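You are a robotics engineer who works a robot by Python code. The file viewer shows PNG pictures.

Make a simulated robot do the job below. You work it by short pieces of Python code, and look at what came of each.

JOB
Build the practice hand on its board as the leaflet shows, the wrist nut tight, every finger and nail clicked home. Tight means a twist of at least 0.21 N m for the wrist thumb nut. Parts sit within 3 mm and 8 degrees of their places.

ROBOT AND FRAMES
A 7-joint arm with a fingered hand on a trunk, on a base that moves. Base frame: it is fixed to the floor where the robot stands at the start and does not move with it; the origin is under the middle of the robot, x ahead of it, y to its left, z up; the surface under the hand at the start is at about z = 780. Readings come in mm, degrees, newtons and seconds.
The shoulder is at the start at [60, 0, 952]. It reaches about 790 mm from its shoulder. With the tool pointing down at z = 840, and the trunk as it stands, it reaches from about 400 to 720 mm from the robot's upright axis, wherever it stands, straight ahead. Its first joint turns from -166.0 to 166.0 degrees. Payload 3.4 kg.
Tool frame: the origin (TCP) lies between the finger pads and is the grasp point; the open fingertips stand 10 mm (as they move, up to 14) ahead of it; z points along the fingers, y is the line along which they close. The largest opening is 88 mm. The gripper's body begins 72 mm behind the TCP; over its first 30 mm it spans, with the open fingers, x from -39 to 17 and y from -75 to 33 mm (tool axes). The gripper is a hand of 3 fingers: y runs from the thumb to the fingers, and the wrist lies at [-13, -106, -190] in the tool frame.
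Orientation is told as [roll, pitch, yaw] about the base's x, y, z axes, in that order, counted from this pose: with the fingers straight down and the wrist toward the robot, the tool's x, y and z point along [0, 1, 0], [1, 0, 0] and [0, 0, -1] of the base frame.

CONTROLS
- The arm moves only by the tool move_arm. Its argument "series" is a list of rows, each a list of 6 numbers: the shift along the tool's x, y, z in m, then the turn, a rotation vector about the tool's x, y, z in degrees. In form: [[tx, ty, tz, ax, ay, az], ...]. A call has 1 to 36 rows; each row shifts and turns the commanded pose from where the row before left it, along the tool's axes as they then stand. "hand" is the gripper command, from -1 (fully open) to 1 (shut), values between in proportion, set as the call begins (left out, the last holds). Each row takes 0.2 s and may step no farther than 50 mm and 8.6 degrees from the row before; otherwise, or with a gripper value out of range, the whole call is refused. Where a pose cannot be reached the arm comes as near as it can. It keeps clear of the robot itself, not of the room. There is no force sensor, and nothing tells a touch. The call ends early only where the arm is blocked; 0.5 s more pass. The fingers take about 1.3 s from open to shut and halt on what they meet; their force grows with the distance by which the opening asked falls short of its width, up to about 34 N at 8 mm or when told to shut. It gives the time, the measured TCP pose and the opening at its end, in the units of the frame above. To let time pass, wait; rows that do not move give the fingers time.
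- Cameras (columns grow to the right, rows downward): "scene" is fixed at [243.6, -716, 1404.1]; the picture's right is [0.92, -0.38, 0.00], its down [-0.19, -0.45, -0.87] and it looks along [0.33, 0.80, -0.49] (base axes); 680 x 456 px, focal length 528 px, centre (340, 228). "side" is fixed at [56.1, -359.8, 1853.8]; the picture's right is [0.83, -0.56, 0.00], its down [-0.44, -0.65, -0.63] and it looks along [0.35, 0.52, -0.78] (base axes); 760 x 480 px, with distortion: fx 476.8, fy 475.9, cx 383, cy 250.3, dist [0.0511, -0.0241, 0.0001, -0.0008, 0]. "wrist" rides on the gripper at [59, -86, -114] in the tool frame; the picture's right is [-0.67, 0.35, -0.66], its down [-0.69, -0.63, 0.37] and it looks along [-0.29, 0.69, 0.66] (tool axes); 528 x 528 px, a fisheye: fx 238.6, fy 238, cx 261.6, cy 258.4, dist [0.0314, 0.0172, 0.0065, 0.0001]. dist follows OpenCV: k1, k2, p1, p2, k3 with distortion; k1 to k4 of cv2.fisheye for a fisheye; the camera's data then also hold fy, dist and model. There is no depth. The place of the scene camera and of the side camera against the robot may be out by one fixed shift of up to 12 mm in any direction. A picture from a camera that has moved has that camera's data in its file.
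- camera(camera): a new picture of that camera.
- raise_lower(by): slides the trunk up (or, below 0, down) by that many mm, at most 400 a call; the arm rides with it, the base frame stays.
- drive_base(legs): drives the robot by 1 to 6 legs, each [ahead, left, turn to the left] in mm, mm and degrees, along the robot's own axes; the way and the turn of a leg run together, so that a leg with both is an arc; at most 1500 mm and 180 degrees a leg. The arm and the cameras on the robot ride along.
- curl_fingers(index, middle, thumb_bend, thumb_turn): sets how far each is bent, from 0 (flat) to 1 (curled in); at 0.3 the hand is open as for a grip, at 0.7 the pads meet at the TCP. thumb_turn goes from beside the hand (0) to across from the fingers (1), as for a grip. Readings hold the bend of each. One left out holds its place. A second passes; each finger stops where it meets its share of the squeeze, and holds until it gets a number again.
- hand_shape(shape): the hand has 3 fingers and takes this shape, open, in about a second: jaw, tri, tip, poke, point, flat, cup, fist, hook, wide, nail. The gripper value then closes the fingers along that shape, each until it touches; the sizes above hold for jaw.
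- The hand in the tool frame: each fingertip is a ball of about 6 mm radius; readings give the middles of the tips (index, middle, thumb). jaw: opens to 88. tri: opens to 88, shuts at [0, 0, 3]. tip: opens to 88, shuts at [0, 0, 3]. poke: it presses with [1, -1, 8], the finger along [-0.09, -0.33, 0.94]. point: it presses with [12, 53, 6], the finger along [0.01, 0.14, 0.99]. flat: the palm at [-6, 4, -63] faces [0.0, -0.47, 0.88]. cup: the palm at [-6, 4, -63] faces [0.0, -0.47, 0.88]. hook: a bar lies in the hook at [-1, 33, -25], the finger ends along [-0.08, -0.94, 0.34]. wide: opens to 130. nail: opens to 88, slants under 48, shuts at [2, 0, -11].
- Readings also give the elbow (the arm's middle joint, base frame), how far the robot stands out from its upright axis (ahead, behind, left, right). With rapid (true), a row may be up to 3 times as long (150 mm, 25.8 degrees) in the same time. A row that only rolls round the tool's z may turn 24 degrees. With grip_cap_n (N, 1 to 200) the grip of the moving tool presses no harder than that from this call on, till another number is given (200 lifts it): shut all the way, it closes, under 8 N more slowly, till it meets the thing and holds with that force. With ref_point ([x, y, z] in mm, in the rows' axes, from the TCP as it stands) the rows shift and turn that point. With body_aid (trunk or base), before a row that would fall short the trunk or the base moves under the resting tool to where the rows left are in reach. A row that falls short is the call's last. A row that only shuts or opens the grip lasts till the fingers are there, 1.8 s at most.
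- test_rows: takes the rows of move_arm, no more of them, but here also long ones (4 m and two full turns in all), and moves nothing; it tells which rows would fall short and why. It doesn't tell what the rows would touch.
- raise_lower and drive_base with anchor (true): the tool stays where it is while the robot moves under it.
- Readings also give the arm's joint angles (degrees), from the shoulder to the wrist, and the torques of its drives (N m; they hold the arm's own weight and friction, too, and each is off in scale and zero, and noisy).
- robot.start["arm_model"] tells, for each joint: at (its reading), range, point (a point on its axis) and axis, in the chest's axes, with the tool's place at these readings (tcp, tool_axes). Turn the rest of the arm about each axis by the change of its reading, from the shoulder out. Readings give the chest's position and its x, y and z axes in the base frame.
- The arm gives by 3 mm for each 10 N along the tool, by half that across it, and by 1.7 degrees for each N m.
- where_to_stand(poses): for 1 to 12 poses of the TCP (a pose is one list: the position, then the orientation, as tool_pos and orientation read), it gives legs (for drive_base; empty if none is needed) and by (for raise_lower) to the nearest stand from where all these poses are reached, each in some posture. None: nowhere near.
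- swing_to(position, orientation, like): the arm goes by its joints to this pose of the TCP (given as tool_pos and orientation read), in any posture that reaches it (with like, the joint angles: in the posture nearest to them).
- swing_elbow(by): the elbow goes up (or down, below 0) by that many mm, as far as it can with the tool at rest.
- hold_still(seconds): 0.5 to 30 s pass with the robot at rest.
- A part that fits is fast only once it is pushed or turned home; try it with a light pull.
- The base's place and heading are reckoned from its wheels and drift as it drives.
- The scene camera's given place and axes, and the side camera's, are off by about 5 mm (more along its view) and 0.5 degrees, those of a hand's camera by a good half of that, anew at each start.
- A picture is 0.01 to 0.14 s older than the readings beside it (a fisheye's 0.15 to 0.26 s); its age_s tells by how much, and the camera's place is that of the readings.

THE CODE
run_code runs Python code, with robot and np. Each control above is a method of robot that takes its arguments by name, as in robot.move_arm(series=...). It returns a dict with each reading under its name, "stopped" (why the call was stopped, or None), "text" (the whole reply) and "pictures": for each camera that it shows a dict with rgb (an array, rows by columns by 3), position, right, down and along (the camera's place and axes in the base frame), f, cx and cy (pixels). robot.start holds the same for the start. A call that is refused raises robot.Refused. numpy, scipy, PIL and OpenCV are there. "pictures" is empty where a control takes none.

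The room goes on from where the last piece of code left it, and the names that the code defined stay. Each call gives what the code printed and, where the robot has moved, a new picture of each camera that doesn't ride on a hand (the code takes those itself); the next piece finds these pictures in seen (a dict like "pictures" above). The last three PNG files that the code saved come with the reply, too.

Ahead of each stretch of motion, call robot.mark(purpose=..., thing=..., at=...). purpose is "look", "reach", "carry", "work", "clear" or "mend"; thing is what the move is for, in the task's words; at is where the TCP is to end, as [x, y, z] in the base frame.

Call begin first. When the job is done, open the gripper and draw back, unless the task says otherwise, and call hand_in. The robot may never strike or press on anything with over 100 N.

Request:
begin()

```text
The code runs in /workdir/runs/start0.
time_s: 0.0
tool_pos: [400.0, -113.3, 1052.4]
orientation: [0.0, 0.0, 0.0]
width: 87.5
shape: jaw
bend: [0.3, 0.3, 0.3, 0.97]
fingertips: [[4.7, 48.8, 2.2], [-9.2, 50.3, 2.9], [-0.2, -49.6, 1.2]]
joint angles: [15.8, -17.3, -9.6, 107.4, 14.9, 56.6, -30.3]
joint torques: [0.29, -2.34, 0.12, -5.84, 0.15, -0.27, -0.01]
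elbow: [13.8, 4.1, 1213.2]
trunk travel left (down, up): [-425.0, 165.0]
robot x, y, heading: [-0.7, -0.1, 0.1]
stands out: [465.0, 245.0, 250.0, 236.0]
chest position: [-0.4, 0.6, 951.6]
chest axes: [[1.0, 0.0, 0.0007], [0.0, 1.0, -0.0004], [-0.0007, 0.0004, 1.0]]
at 0 s; pictures: scene, side
```

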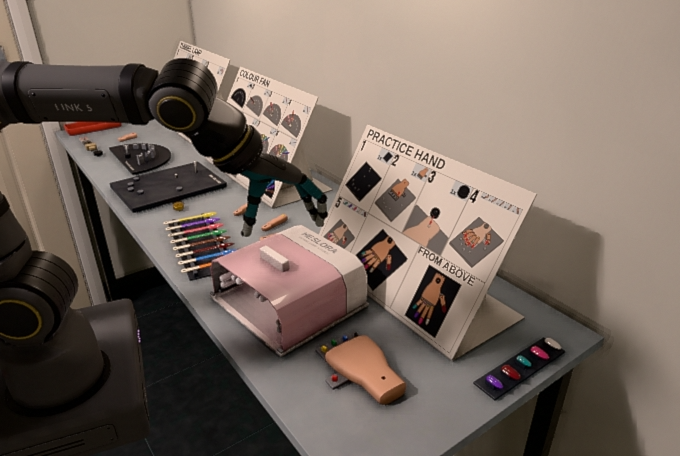

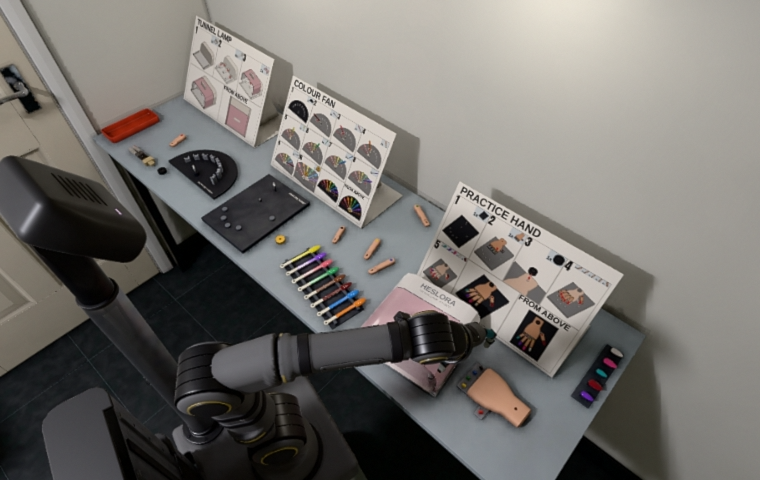

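```python
import cv2, json
from PIL import Image
print(robot.start.keys())
print(robot.start['arm_model'])
print(robot.start['text'])
P=robot.start['pictures']
for k,v in P.items():
    print(k,{a:b for a,b in v.items() if a!='rgb'})
def crop(img,x0,y0,x1,y1,s,name):
    im=Image.fromarray(img[y0:y1,x0:x1]).resize(((x1-x0)*s,(y1-y0)*s),Image.BICUBIC); im.save(name)
w=robot.camera(camera='wrist')
print(w.keys(), {a:b for a,b in w['pictures']['wrist'].items() if a!='rgb'})
Image.fromarray(w['pictures']['wrist']['rgb']).resize((1056,1056),Image.BICUBIC).save('w.png')
crop(P['scene']['rgb'],310,110,550,370,5,'a.png')
crop(P['side']['rgb'],405,170,635,390,5,'b.png')
```

```text
dict_keys(['stopped', 'text', 'time_s', 'tool_pos', 'orientation', 'width', 'shape', 'bend', 'fingertips', 'joint angles', 'joint torques', 'elbow', 'trunk travel left (down, up)', 'robot x, y, heading', 'stands out', 'chest position', 'chest axes', 'pictures', 'arm_model'])
{'at': [15.83, -17.26, -9.56, 107.37, 14.88, 56.62, -30.35], 'range': [[-164.0, 164.0], [-84.0, 118.0], [-147.0, 147.0], [2.0, 147.0], [-164.0, 164.0], [-115.0, 115.0], [-172.0, 172.0]], 'point': [[60.5, -0.3, -153.2], [60.6, -0.4, 0.3], [38.4, 5.9, 74.9], [15.9, 6.3, 259.0], [105.6, -37.3, 292.6], [297.1, -126.3, 291.2], [339.2, -126.3, 235.2]], 'axis': [[-0.0007, 0.0004, -1.0], [0.2727, 0.9621, 0.0002], [-0.2848, 0.0805, 0.9552], [0.4216, 0.9054, 0.0494], [0.9067, -0.4218, -0.0066], [0.4037, 0.8629, 0.3041], [0.6013, 0.0004, -0.7991]], 'slides': [False, False, False, False, False, False, False], 'tcp': [402.8, -113.6, 101.3], 'tool_axes': [[-0.0001, 1.0, 0.0004], [1.0, 0.0001, -0.0007], [-0.0007, 0.0004, -1.0]]}
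time_s: 0.0
tool_pos: [400.0, -113.3, 1052.4]
orientation: [0.0, 0.0, 0.0]
width: 87.5
shape: jaw
bend: [0.3, 0.3, 0.3, 0.97]
fingertips: [[4.7, 48.8, 2.2], [-9.2, 50.3, 2.9], [-0.2, -49.6, 1.2]]
joint angles: [15.8, -17.3, -9.6, 107.4, 14.9, 56.6, -30.3]
joint torques: [0.29, -2.34, 0.12, -5.84, 0.15, -0.27, -0.01]
elbow: [13.8, 4.1, 1213.2]
trunk travel left (down, up): [-425.0, 165.0]
robot x, y, heading: [-0.7, -0.1, 0.1]
stands out: [465.0, 245.0, 250.0, 236.0]
chest position: [-0.4, 0.6, 951.6]
chest axes: [[1.0, 0.0, 0.0007], [0.0, 1.0, -0.0004], [-0.0007, 0.0004, 1.0]]
scene {'position': array([ 243.6, -716. , 1404.1]), 'right': array([ 0.9245, -0.3813,  0.    ]), 'down': array([-0.1875, -0.4547, -0.8707]), 'along': array([ 0.332 ,  0.8049, -0.4918]), 'f': 527.5, 'cx': 340.0, 'cy': 228.0, 'age_s': 0.116}
wrist {'position': array([ 315.8,  -54.4, 1167.6]), 'right': array([ 0.3484, -0.6696,  0.6559]), 'down': array([-0.6289, -0.6858, -0.3662]), 'along': array([ 0.6951, -0.2849, -0.6601]), 'f': 238.6, 'cx': 261.6, 'cy': 258.4, 'fy': 238.0, 'dist': array([0.0314, 0.0172, 0.0065, 0.0001]), 'model': 'fisheye', 'age_s': 0.181}
side {'position': array([  56.1, -359.8, 1853.8]), 'right': array([ 0.8281, -0.5605,  0.    ]), 'down': array([-0.4366, -0.6451, -0.6271]), 'along': array([ 0.3515,  0.5193, -0.7789]), 'f': 476.8, 'cx': 383.0, 'cy': 250.3, 'fy': 475.9, 'dist': array([ 0.0511, -0.0241,  0.0001, -0.0008,  0.    ]), 'model': 'radial', 'age_s': 0.123}
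dict_keys(['stopped', 'text', 'taken', 'pictures']) {'position': array([ 315.8,  -54.4, 1167.6]), 'right': array([ 0.3484, -0.6696,  0.6559]), 'down': array([-0.6289, -0.6858, -0.3662]), 'along': array([ 0.6951, -0.2849, -0.6601]), 'f': 238.6, 'cx': 261.6, 'cy': 258.4, 'fy': 238.0, 'dist': array([0.0314, 0.0172, 0.0065, 0.0001]), 'model': 'fisheye', 'age_s': 0.181}
at 0 s; pictures: w.png, a.png, b.png
```

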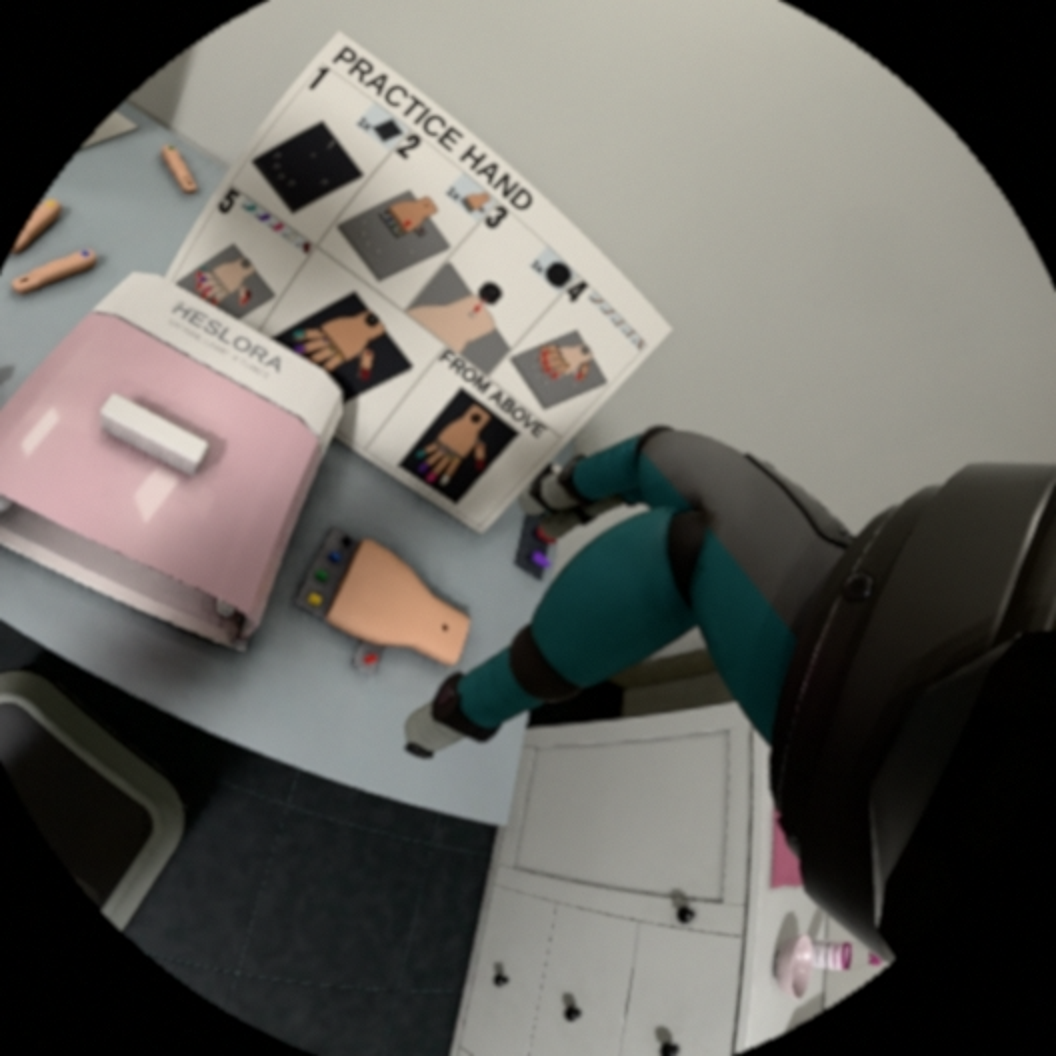

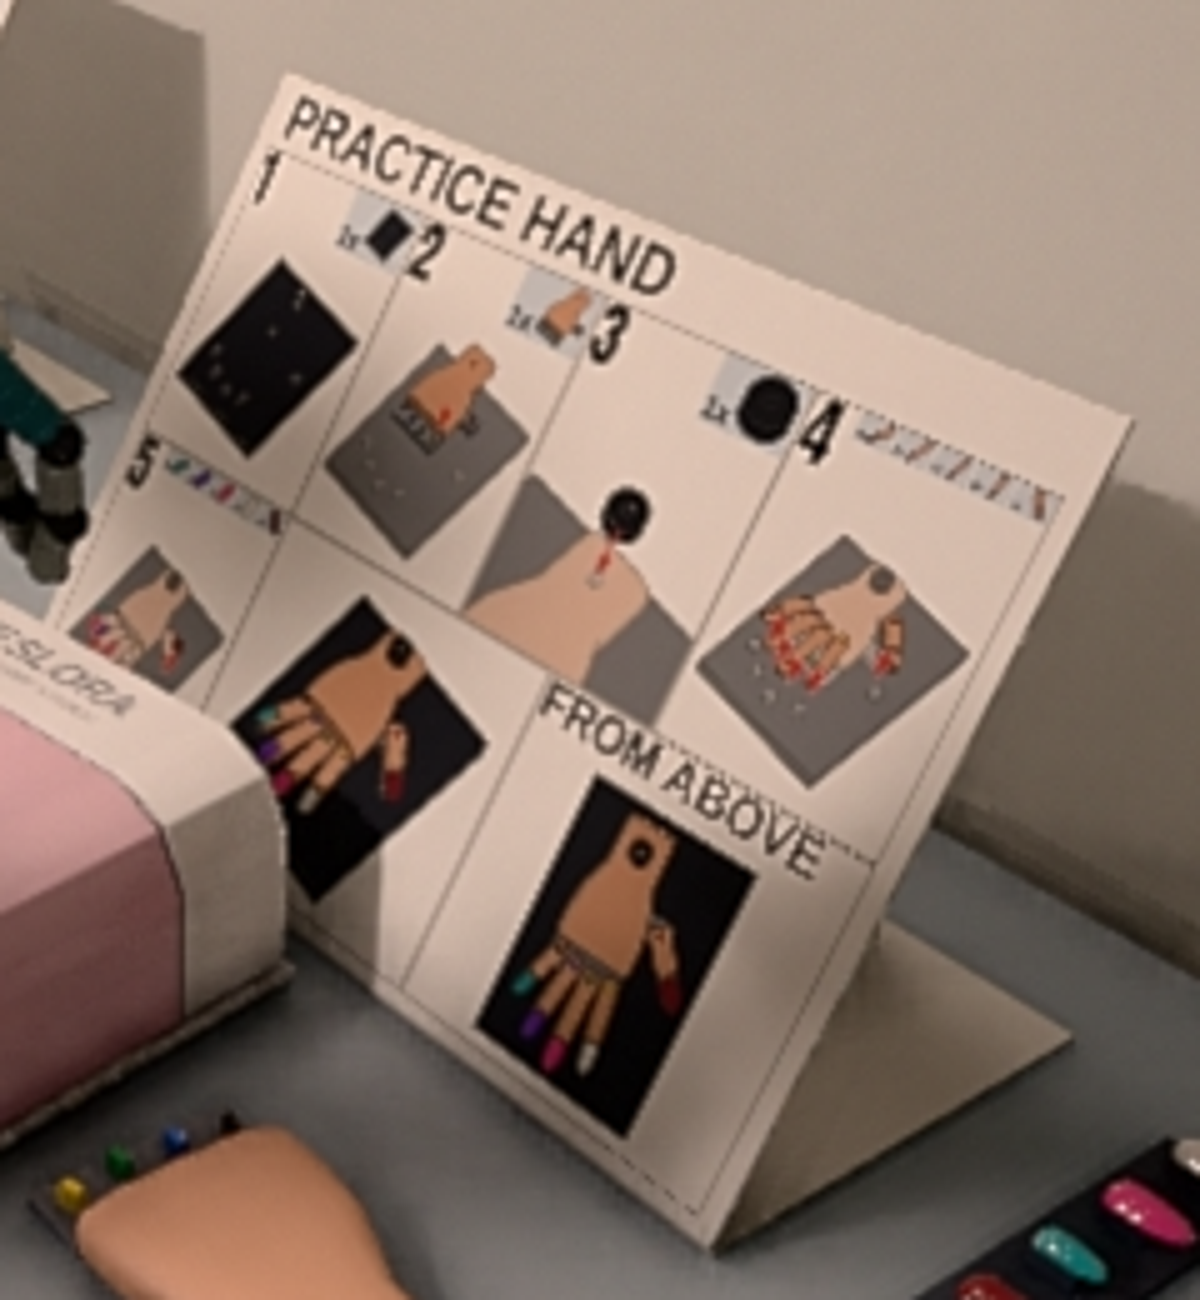

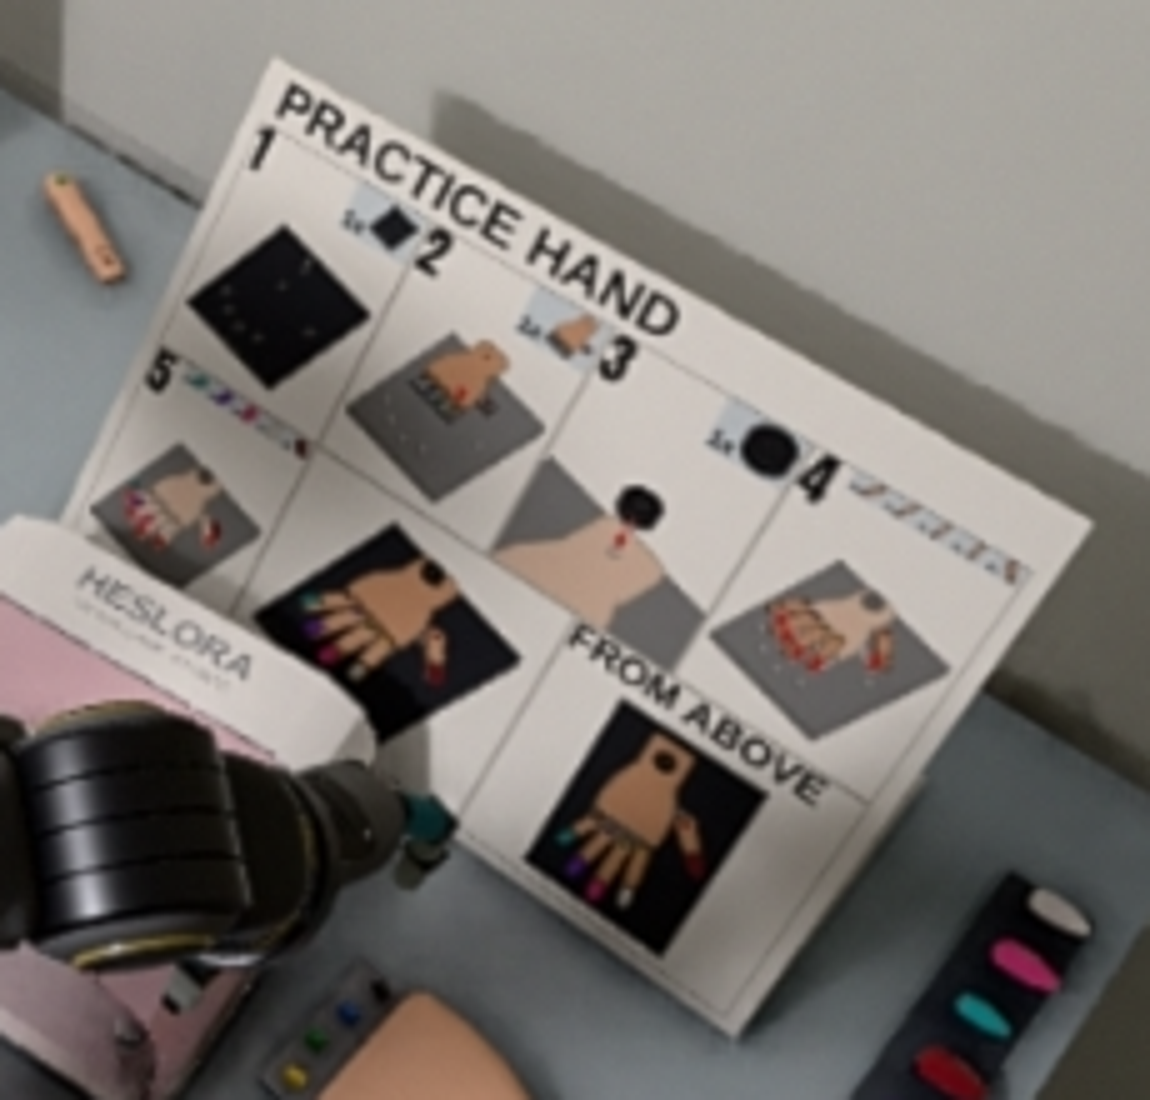

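```python
crop(P['scene']['rgb'],50,100,300,290,5,'a.png')
crop(P['side']['rgb'],90,95,290,270,6,'b.png')
crop(P['side']['rgb'],255,180,445,340,6,'c.png')
```

```text
at 0 s; pictures: a.png, b.png, c.png
```

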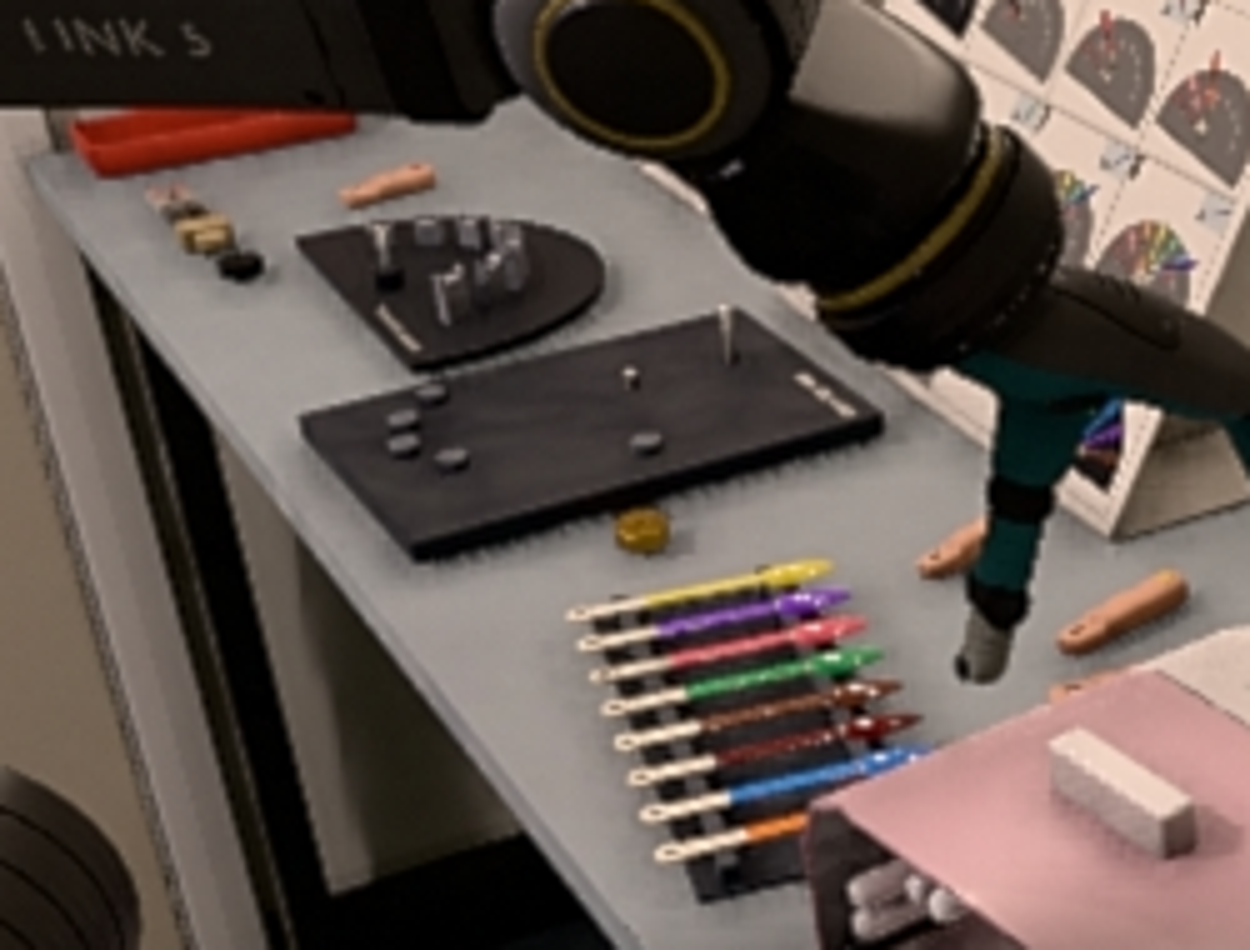

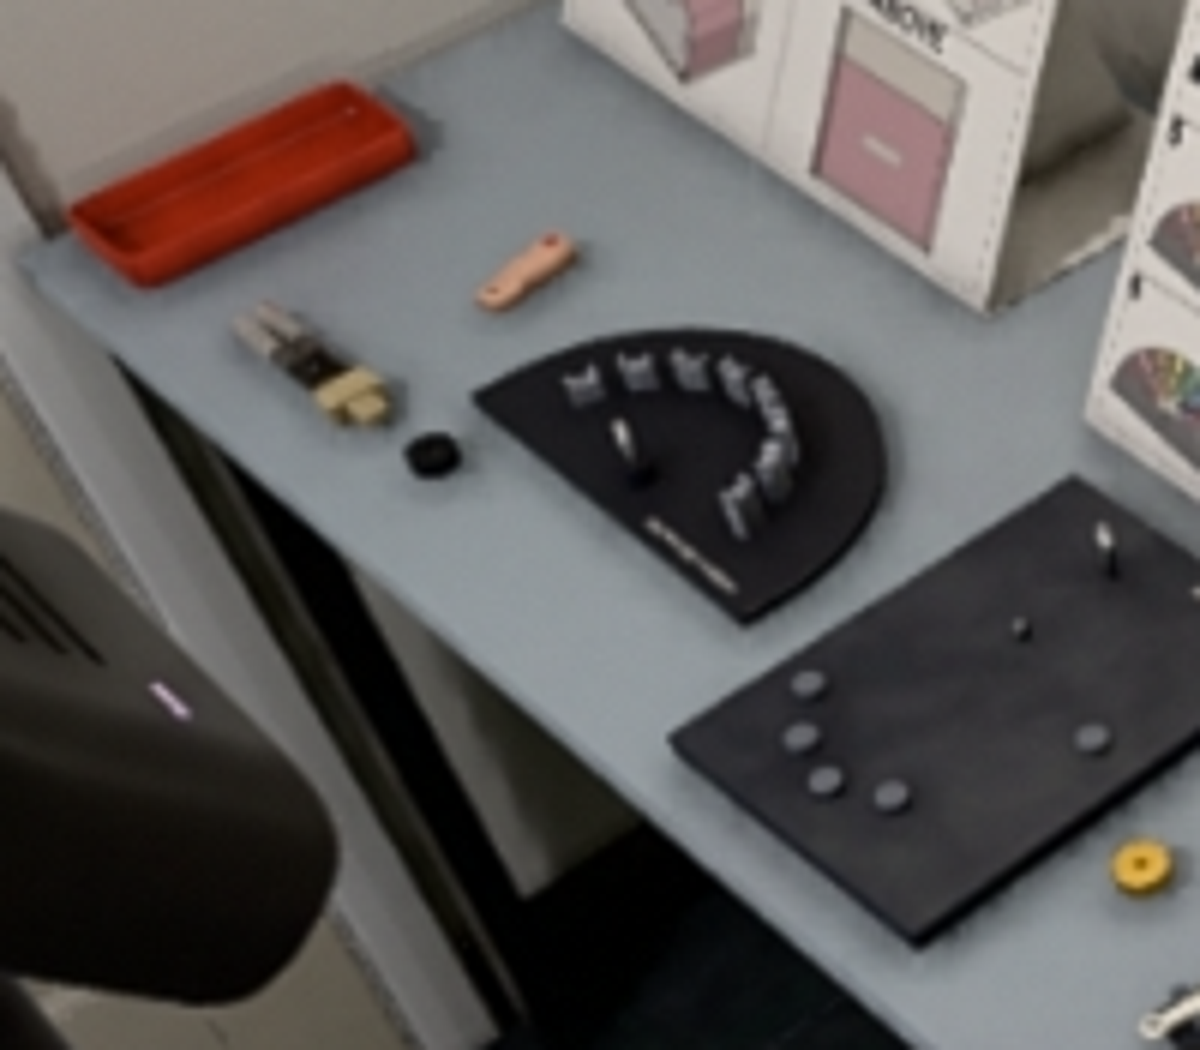

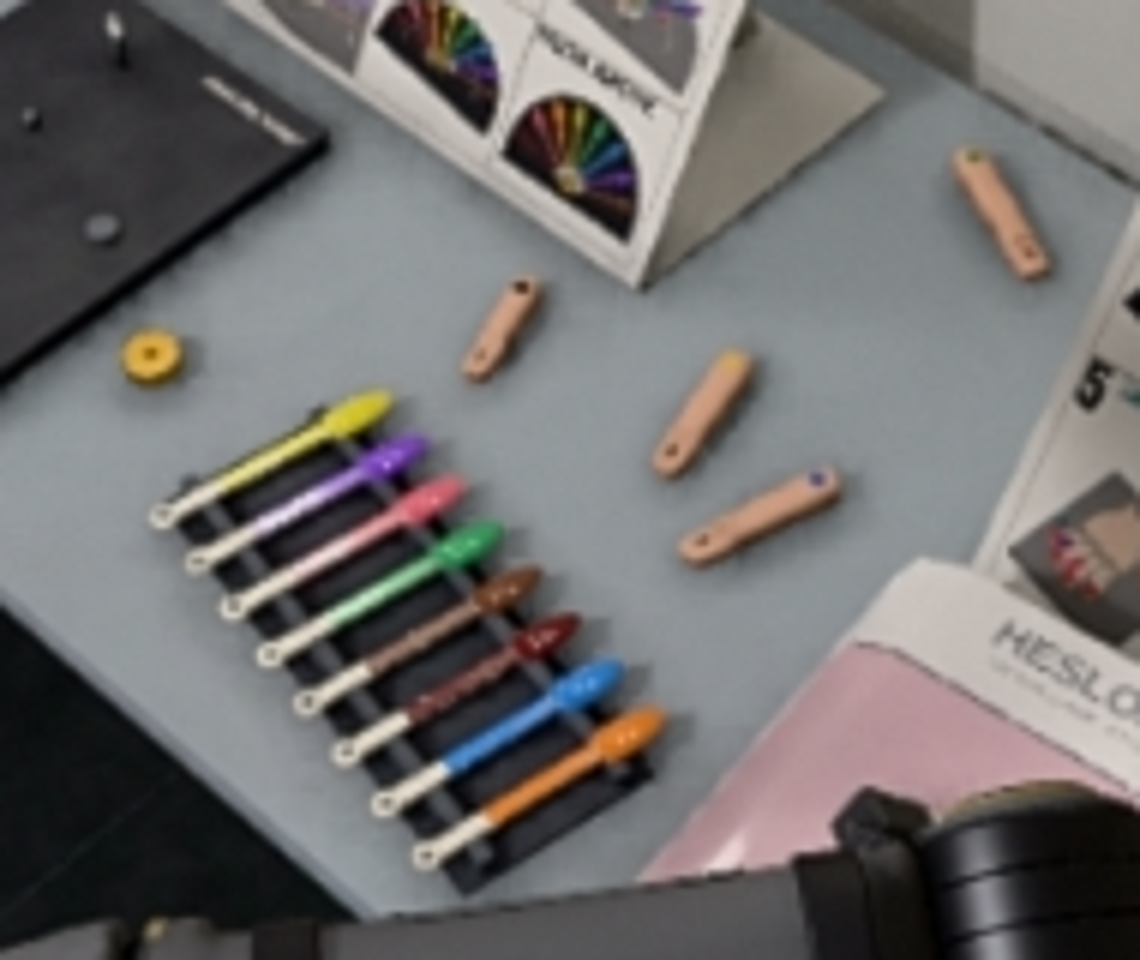

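```python
from scipy.spatial.transform import Rotation as Rot
from scipy.optimize import least_squares
np.set_printoptions(precision=2,suppress=True,linewidth=160)
def camR(c):
    R=np.array([c['right'],c['down'],c['along']],float)
    u,s,vt=np.linalg.svd(R); return u@vt
def proj(c,X):
    X=np.asarray(X,float); sh=X.shape[:-1]
    p=(X.reshape(-1,3)-np.asarray(c['position']))@camR(c).T
    fx=c['f']; fy=c.get('fy',fx); m=c.get('model')
    if m=='fisheye':
        r=np.hypot(p[:,0],p[:,1]); th=np.arctan2(r,p[:,2]); k=c['dist']
        td=th*(1+k[0]*th**2+k[1]*th**4+k[2]*th**6+k[3]*th**8)
        x=td*p[:,0]/np.maximum(r,1e-9); y=td*p[:,1]/np.maximum(r,1e-9)
    else:
        x=p[:,0]/p[:,2]; y=p[:,1]/p[:,2]
        if m=='radial':
            k1,k2,p1,p2,k3=c['dist']; r2=x*x+y*y; g=1+k1*r2+k2*r2**2+k3*r2**3
            x,y=x*g+2*p1*x*y+p2*(r2+2*x*x), y*g+p1*(r2+2*y*y)+2*p2*x*y
    return np.stack([c['cx']+fx*x,c['cy']+fy*y],-1).reshape(sh+(2,))
def ray(c,u,v):
    fx=c['f']; fy=c.get('fy',fx); m=c.get('model')
    x=(u-c['cx'])/fx; y=(v-c['cy'])/fy
    if m=='fisheye':
        td=np.hypot(x,y); th=td; k=c['dist']
        for i in range(40): th=td/(1+k[0]*th**2+k[1]*th**4+k[2]*th**6+k[3]*th**8)
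        d=np.array([np.sin(th)*x/max(td,1e-9),np.sin(th)*y/max(td,1e-9),np.cos(th)])
    else:
        if m=='radial':
            k1,k2,p1,p2,k3=c['dist']; x0,y0=x,y
            for i in range(30):
                r2=x*x+y*y; g=1+k1*r2+k2*r2**2+k3*r2**3
                x,y=(x0-2*p1*x*y-p2*(r2+2*x*x))/g,(y0-p1*(r2+2*y*y)-2*p2*x*y)/g
        d=np.array([x,y,1.]); d/=np.linalg.norm(d)
    return np.asarray(c['position'],float),camR(c).T@d
def onz(c,u,v,z):
    o,d=ray(c,u,v); return o+d*(z-o[2])/d[2]
def tri(obs):
    A=np.zeros((3,3));b=np.zeros(3);rs=[ray(*o) for o in obs]
    for o,d in rs:
        M=np.eye(3)-np.outer(d,d);A+=M;b+=M@o
    X=np.linalg.solve(A,b)
    return X,[round(float(np.linalg.norm(np.cross(X-o,d))),2) for o,d in rs]
def top(c,x0,x1,y0,y1,z,s,name=None,grid=20,gain=1.0,gam=1.0,marks=()):
    # picture: up = +x, left = +y
    H=int((x1-x0)*s);W=int((y1-y0)*s)
    xs=x1-(np.arange(H)+.5)/s; ys=y1-(np.arange(W)+.5)/s
    X=np.stack(list(np.meshgrid(xs,ys,indexing='ij'))+[np.full((H,W),float(z))],-1)
    uv=proj(c,X).astype(np.float32)
    im=cv2.remap(c['rgb'],uv[...,0],uv[...,1],cv2.INTER_CUBIC)
    im=np.clip(255*(im/255.*gain)**gam,0,255).astype(np.uint8)
    if grid:
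        ov=im.copy()
        for x in np.arange(np.ceil(x0/grid)*grid,x1,grid):
            r=int((x1-x)*s); cv2.line(ov,(0,r),(W,r),(0,255,255),1); cv2.putText(im,'%d'%x,(2,r-2),0,.45,(255,255,0),1);cv2.putText(ov,'%d'%x,(2,r-2),0,.45,(255,255,0),1)
        for y in np.arange(np.ceil(y0/grid)*grid,y1,grid):
            q=int((y1-y)*s); cv2.line(ov,(q,0),(q,H),(0,255,255),1); cv2.putText(im,'%d'%y,(q+2,12),0,.45,(255,255,0),1);cv2.putText(ov,'%d'%y,(q+2,12),0,.45,(255,255,0),1)
        im=cv2.addWeighted(im,.75,ov,.25,0)
    for m in marks:
        cv2.drawMarker(im,(int((y1-m[1])*s),int((x1-m[0])*s)),(255,0,255),cv2.MARKER_CROSS,14,1)
    if name: Image.fromarray(im).save(name)
    return im
SC=P['scene'];SD=P['side'];W0=w['pictures']['wrist']
def a_(u,v): return (SC,50+u/5-.5,100+v/5-.5)
def b_(u,v): return (SD,90+u/6-.5,95+v/6-.5)
def c_(u,v): return (SD,255+u/6-.5,180+v/6-.5)
for n,o in dict(nut=[a_(241,263),b_(432,452)],ynut=[a_(642,525),b_(1141,864)],bolt=[a_(725,310),b_(1102,528)],pin=[a_(630,374),b_(1020,625)],c1=[a_(300,416),b_(670,740)],c2=[a_(414,546),b_(918,935)],c3=[a_(884,417),c_(328,135)],c4=[a_(738,310),b_(1075,477)],pad=[a_(647,440),b_(1092,738)],p1=[a_(432,390),b_(808,683)],p4=[a_(452,456),b_(892,795)]).items():
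    print(n,*tri(o))
top(SD,250,900,-520,1200,780,0.9,'a.png',grid=100)
top(SC,250,900,-520,1200,780,0.9,'b.png',grid=100)
```

```text
nut [ 129.73 1042.37  786.48] [3.56, 3.56]
ynut [315.51 554.98 791.6 ] [4.22, 4.22]
bolt [392.16 741.89 827.13] [3.32, 3.32]
pin [333.26 724.44 804.1 ] [3.8, 3.8]
c1 [157.88 756.39 795.02] [4.5, 4.5]
c2 [207.19 572.2  793.21] [3.21, 3.21]
c3 [457.38 637.17 792.73] [3.88, 3.88]
c4 [408.15 821.11 794.72] [3.13, 3.13]
pad [329.84 633.32 802.91] [4.4, 4.4]
p1 [228.24 747.64 802.44] [4.17, 4.17]
p4 [232.22 653.21 802.66] [4.0, 4.0]
at 0 s; pictures: a.png, b.png
```

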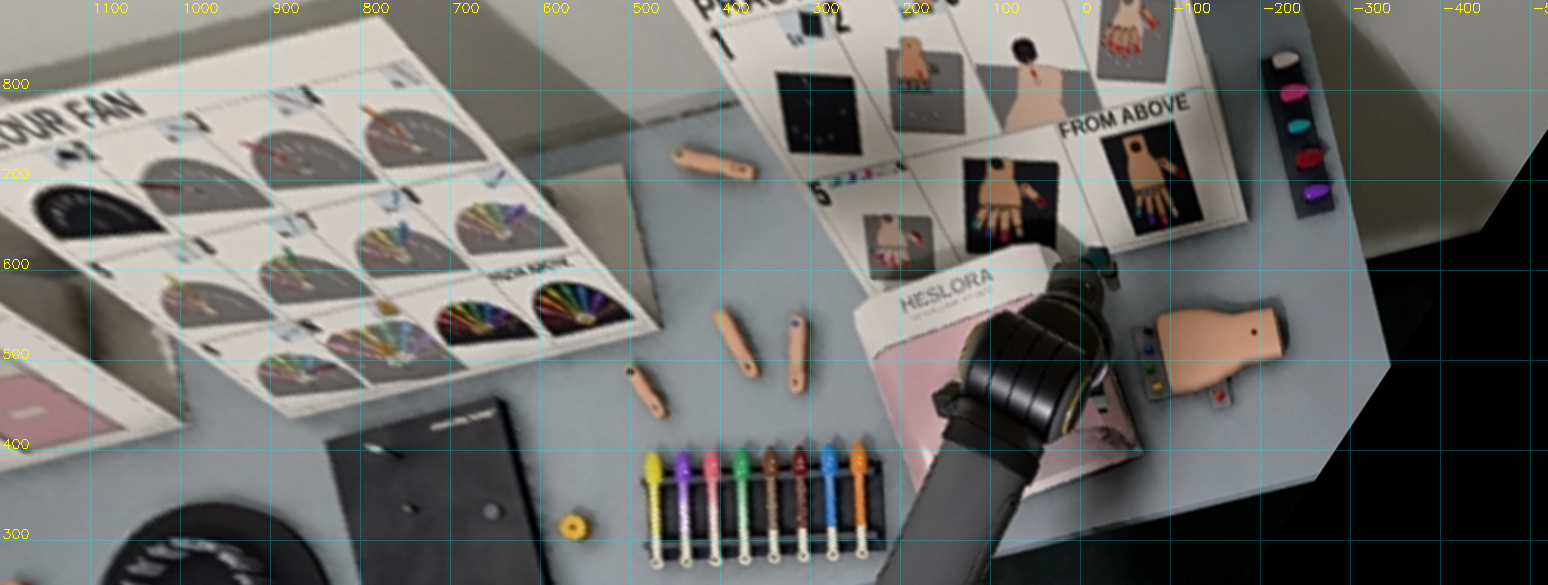

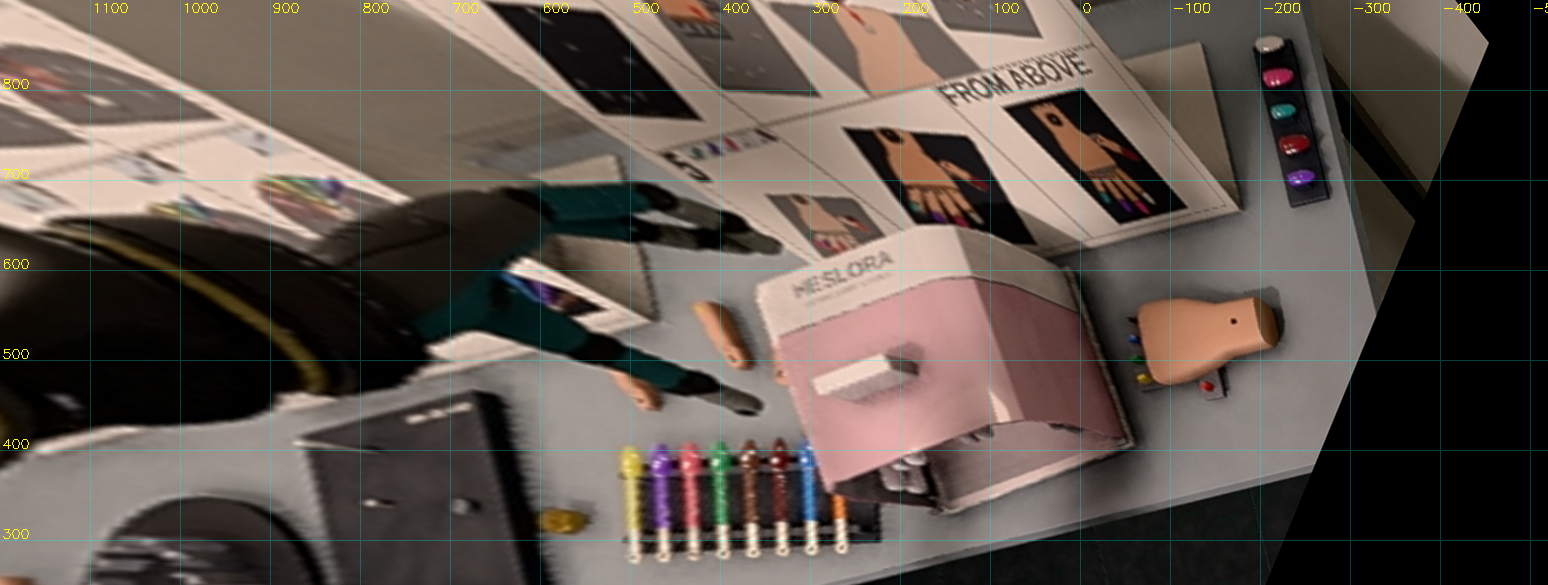

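```python
crop(P['scene']['rgb'],300,320,420,420,10,'a.png')
crop(P['scene']['rgb'],460,325,580,410,10,'b.png')
im=P['side']['rgb']; im2=np.clip(255*(im/255.)**0.6,0,255).astype(np.uint8)
crop(im2,0,130,480,480,3,'c.png')
```

```text
at 0 s; pictures: a.png, b.png, c.png
```

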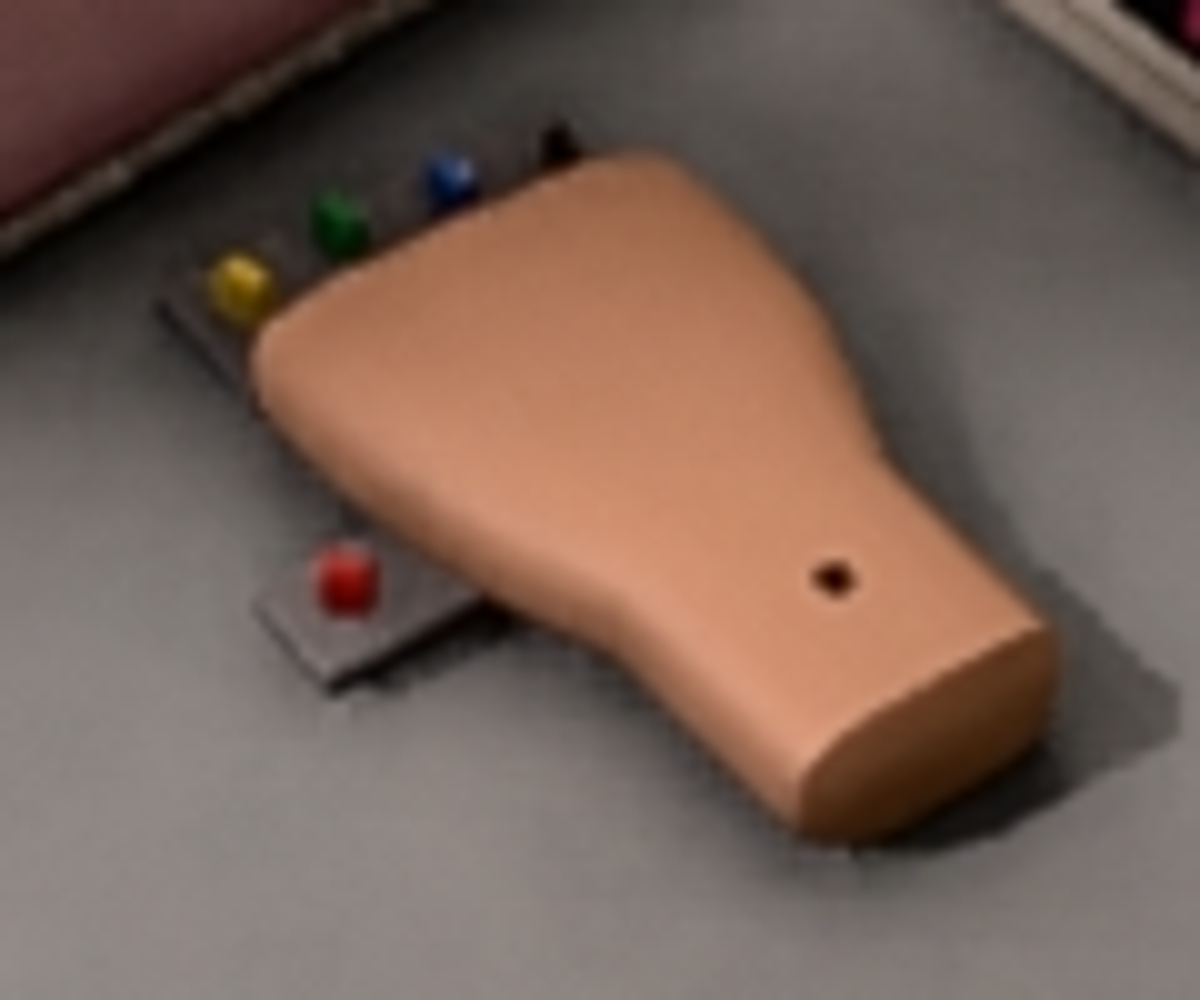

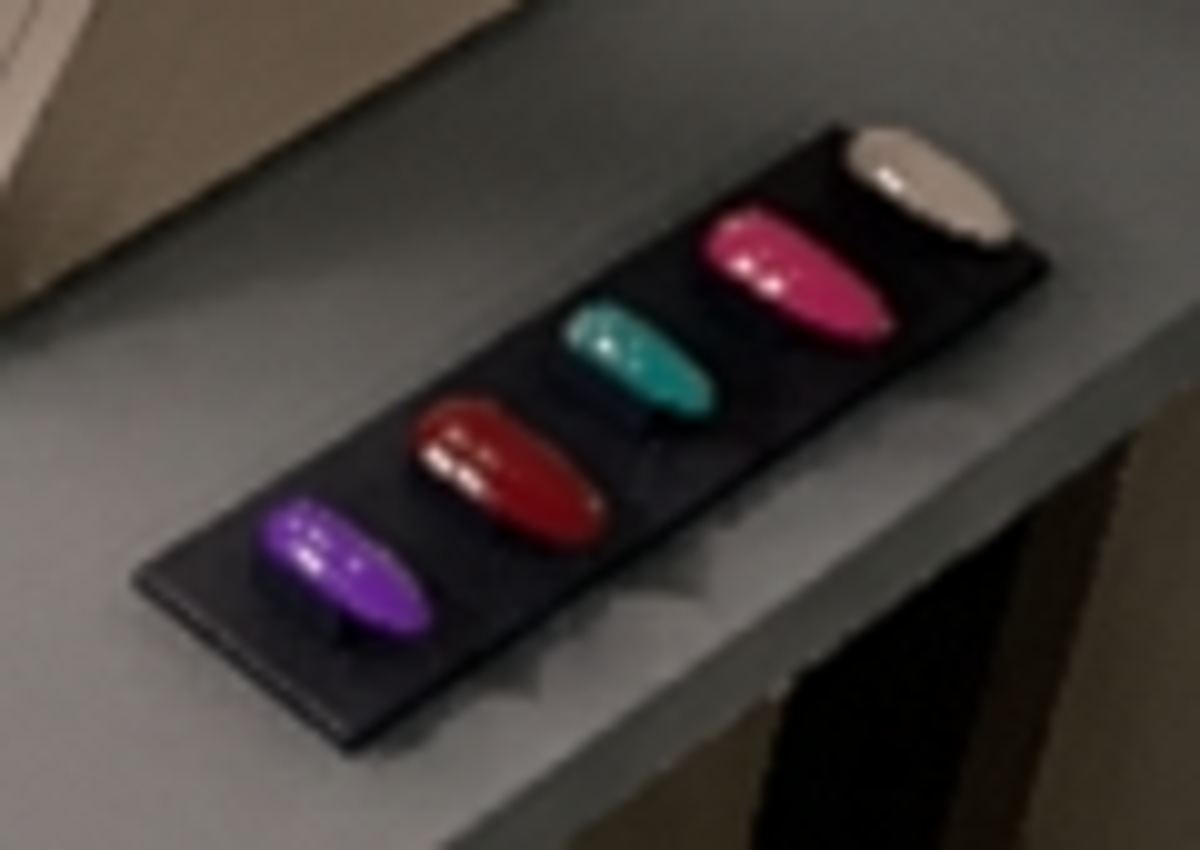

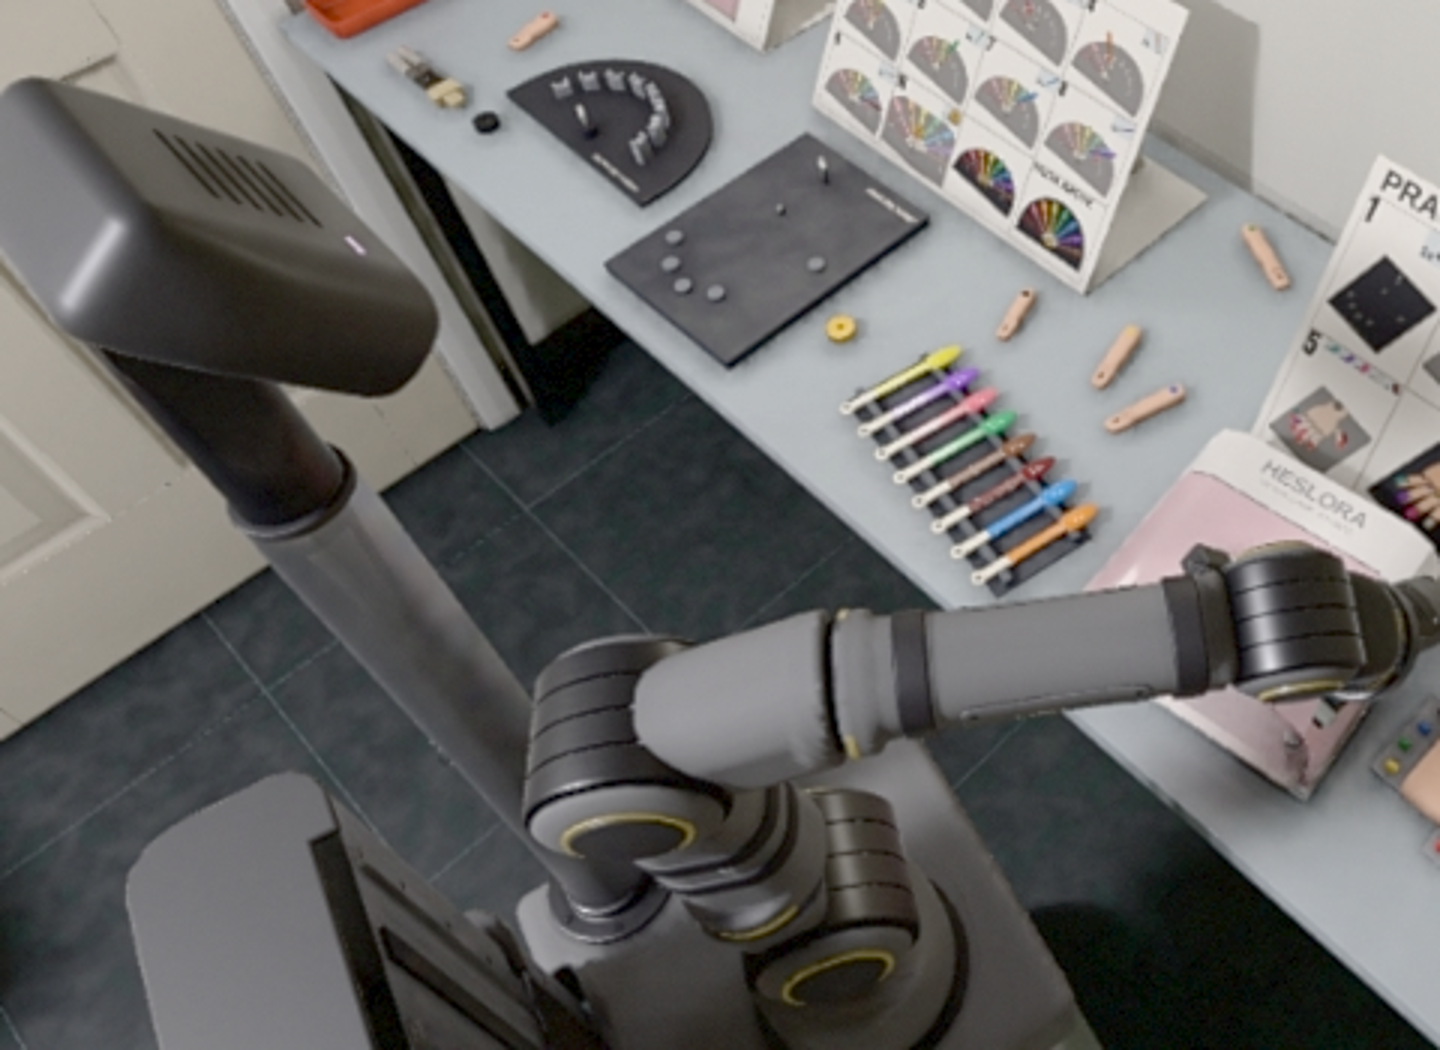

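```python
im2=np.clip(255*(P['scene']['rgb']/255.)**0.55,0,255).astype(np.uint8)
crop(im2,0,150,340,456,4,'a.png')
crop(P['side']['rgb'],440,345,560,445,10,'b.png')
crop(W0['rgb'],135,250,255,350,10,'c.png')
```

```text
at 0 s; pictures: a.png, b.png, c.png
```

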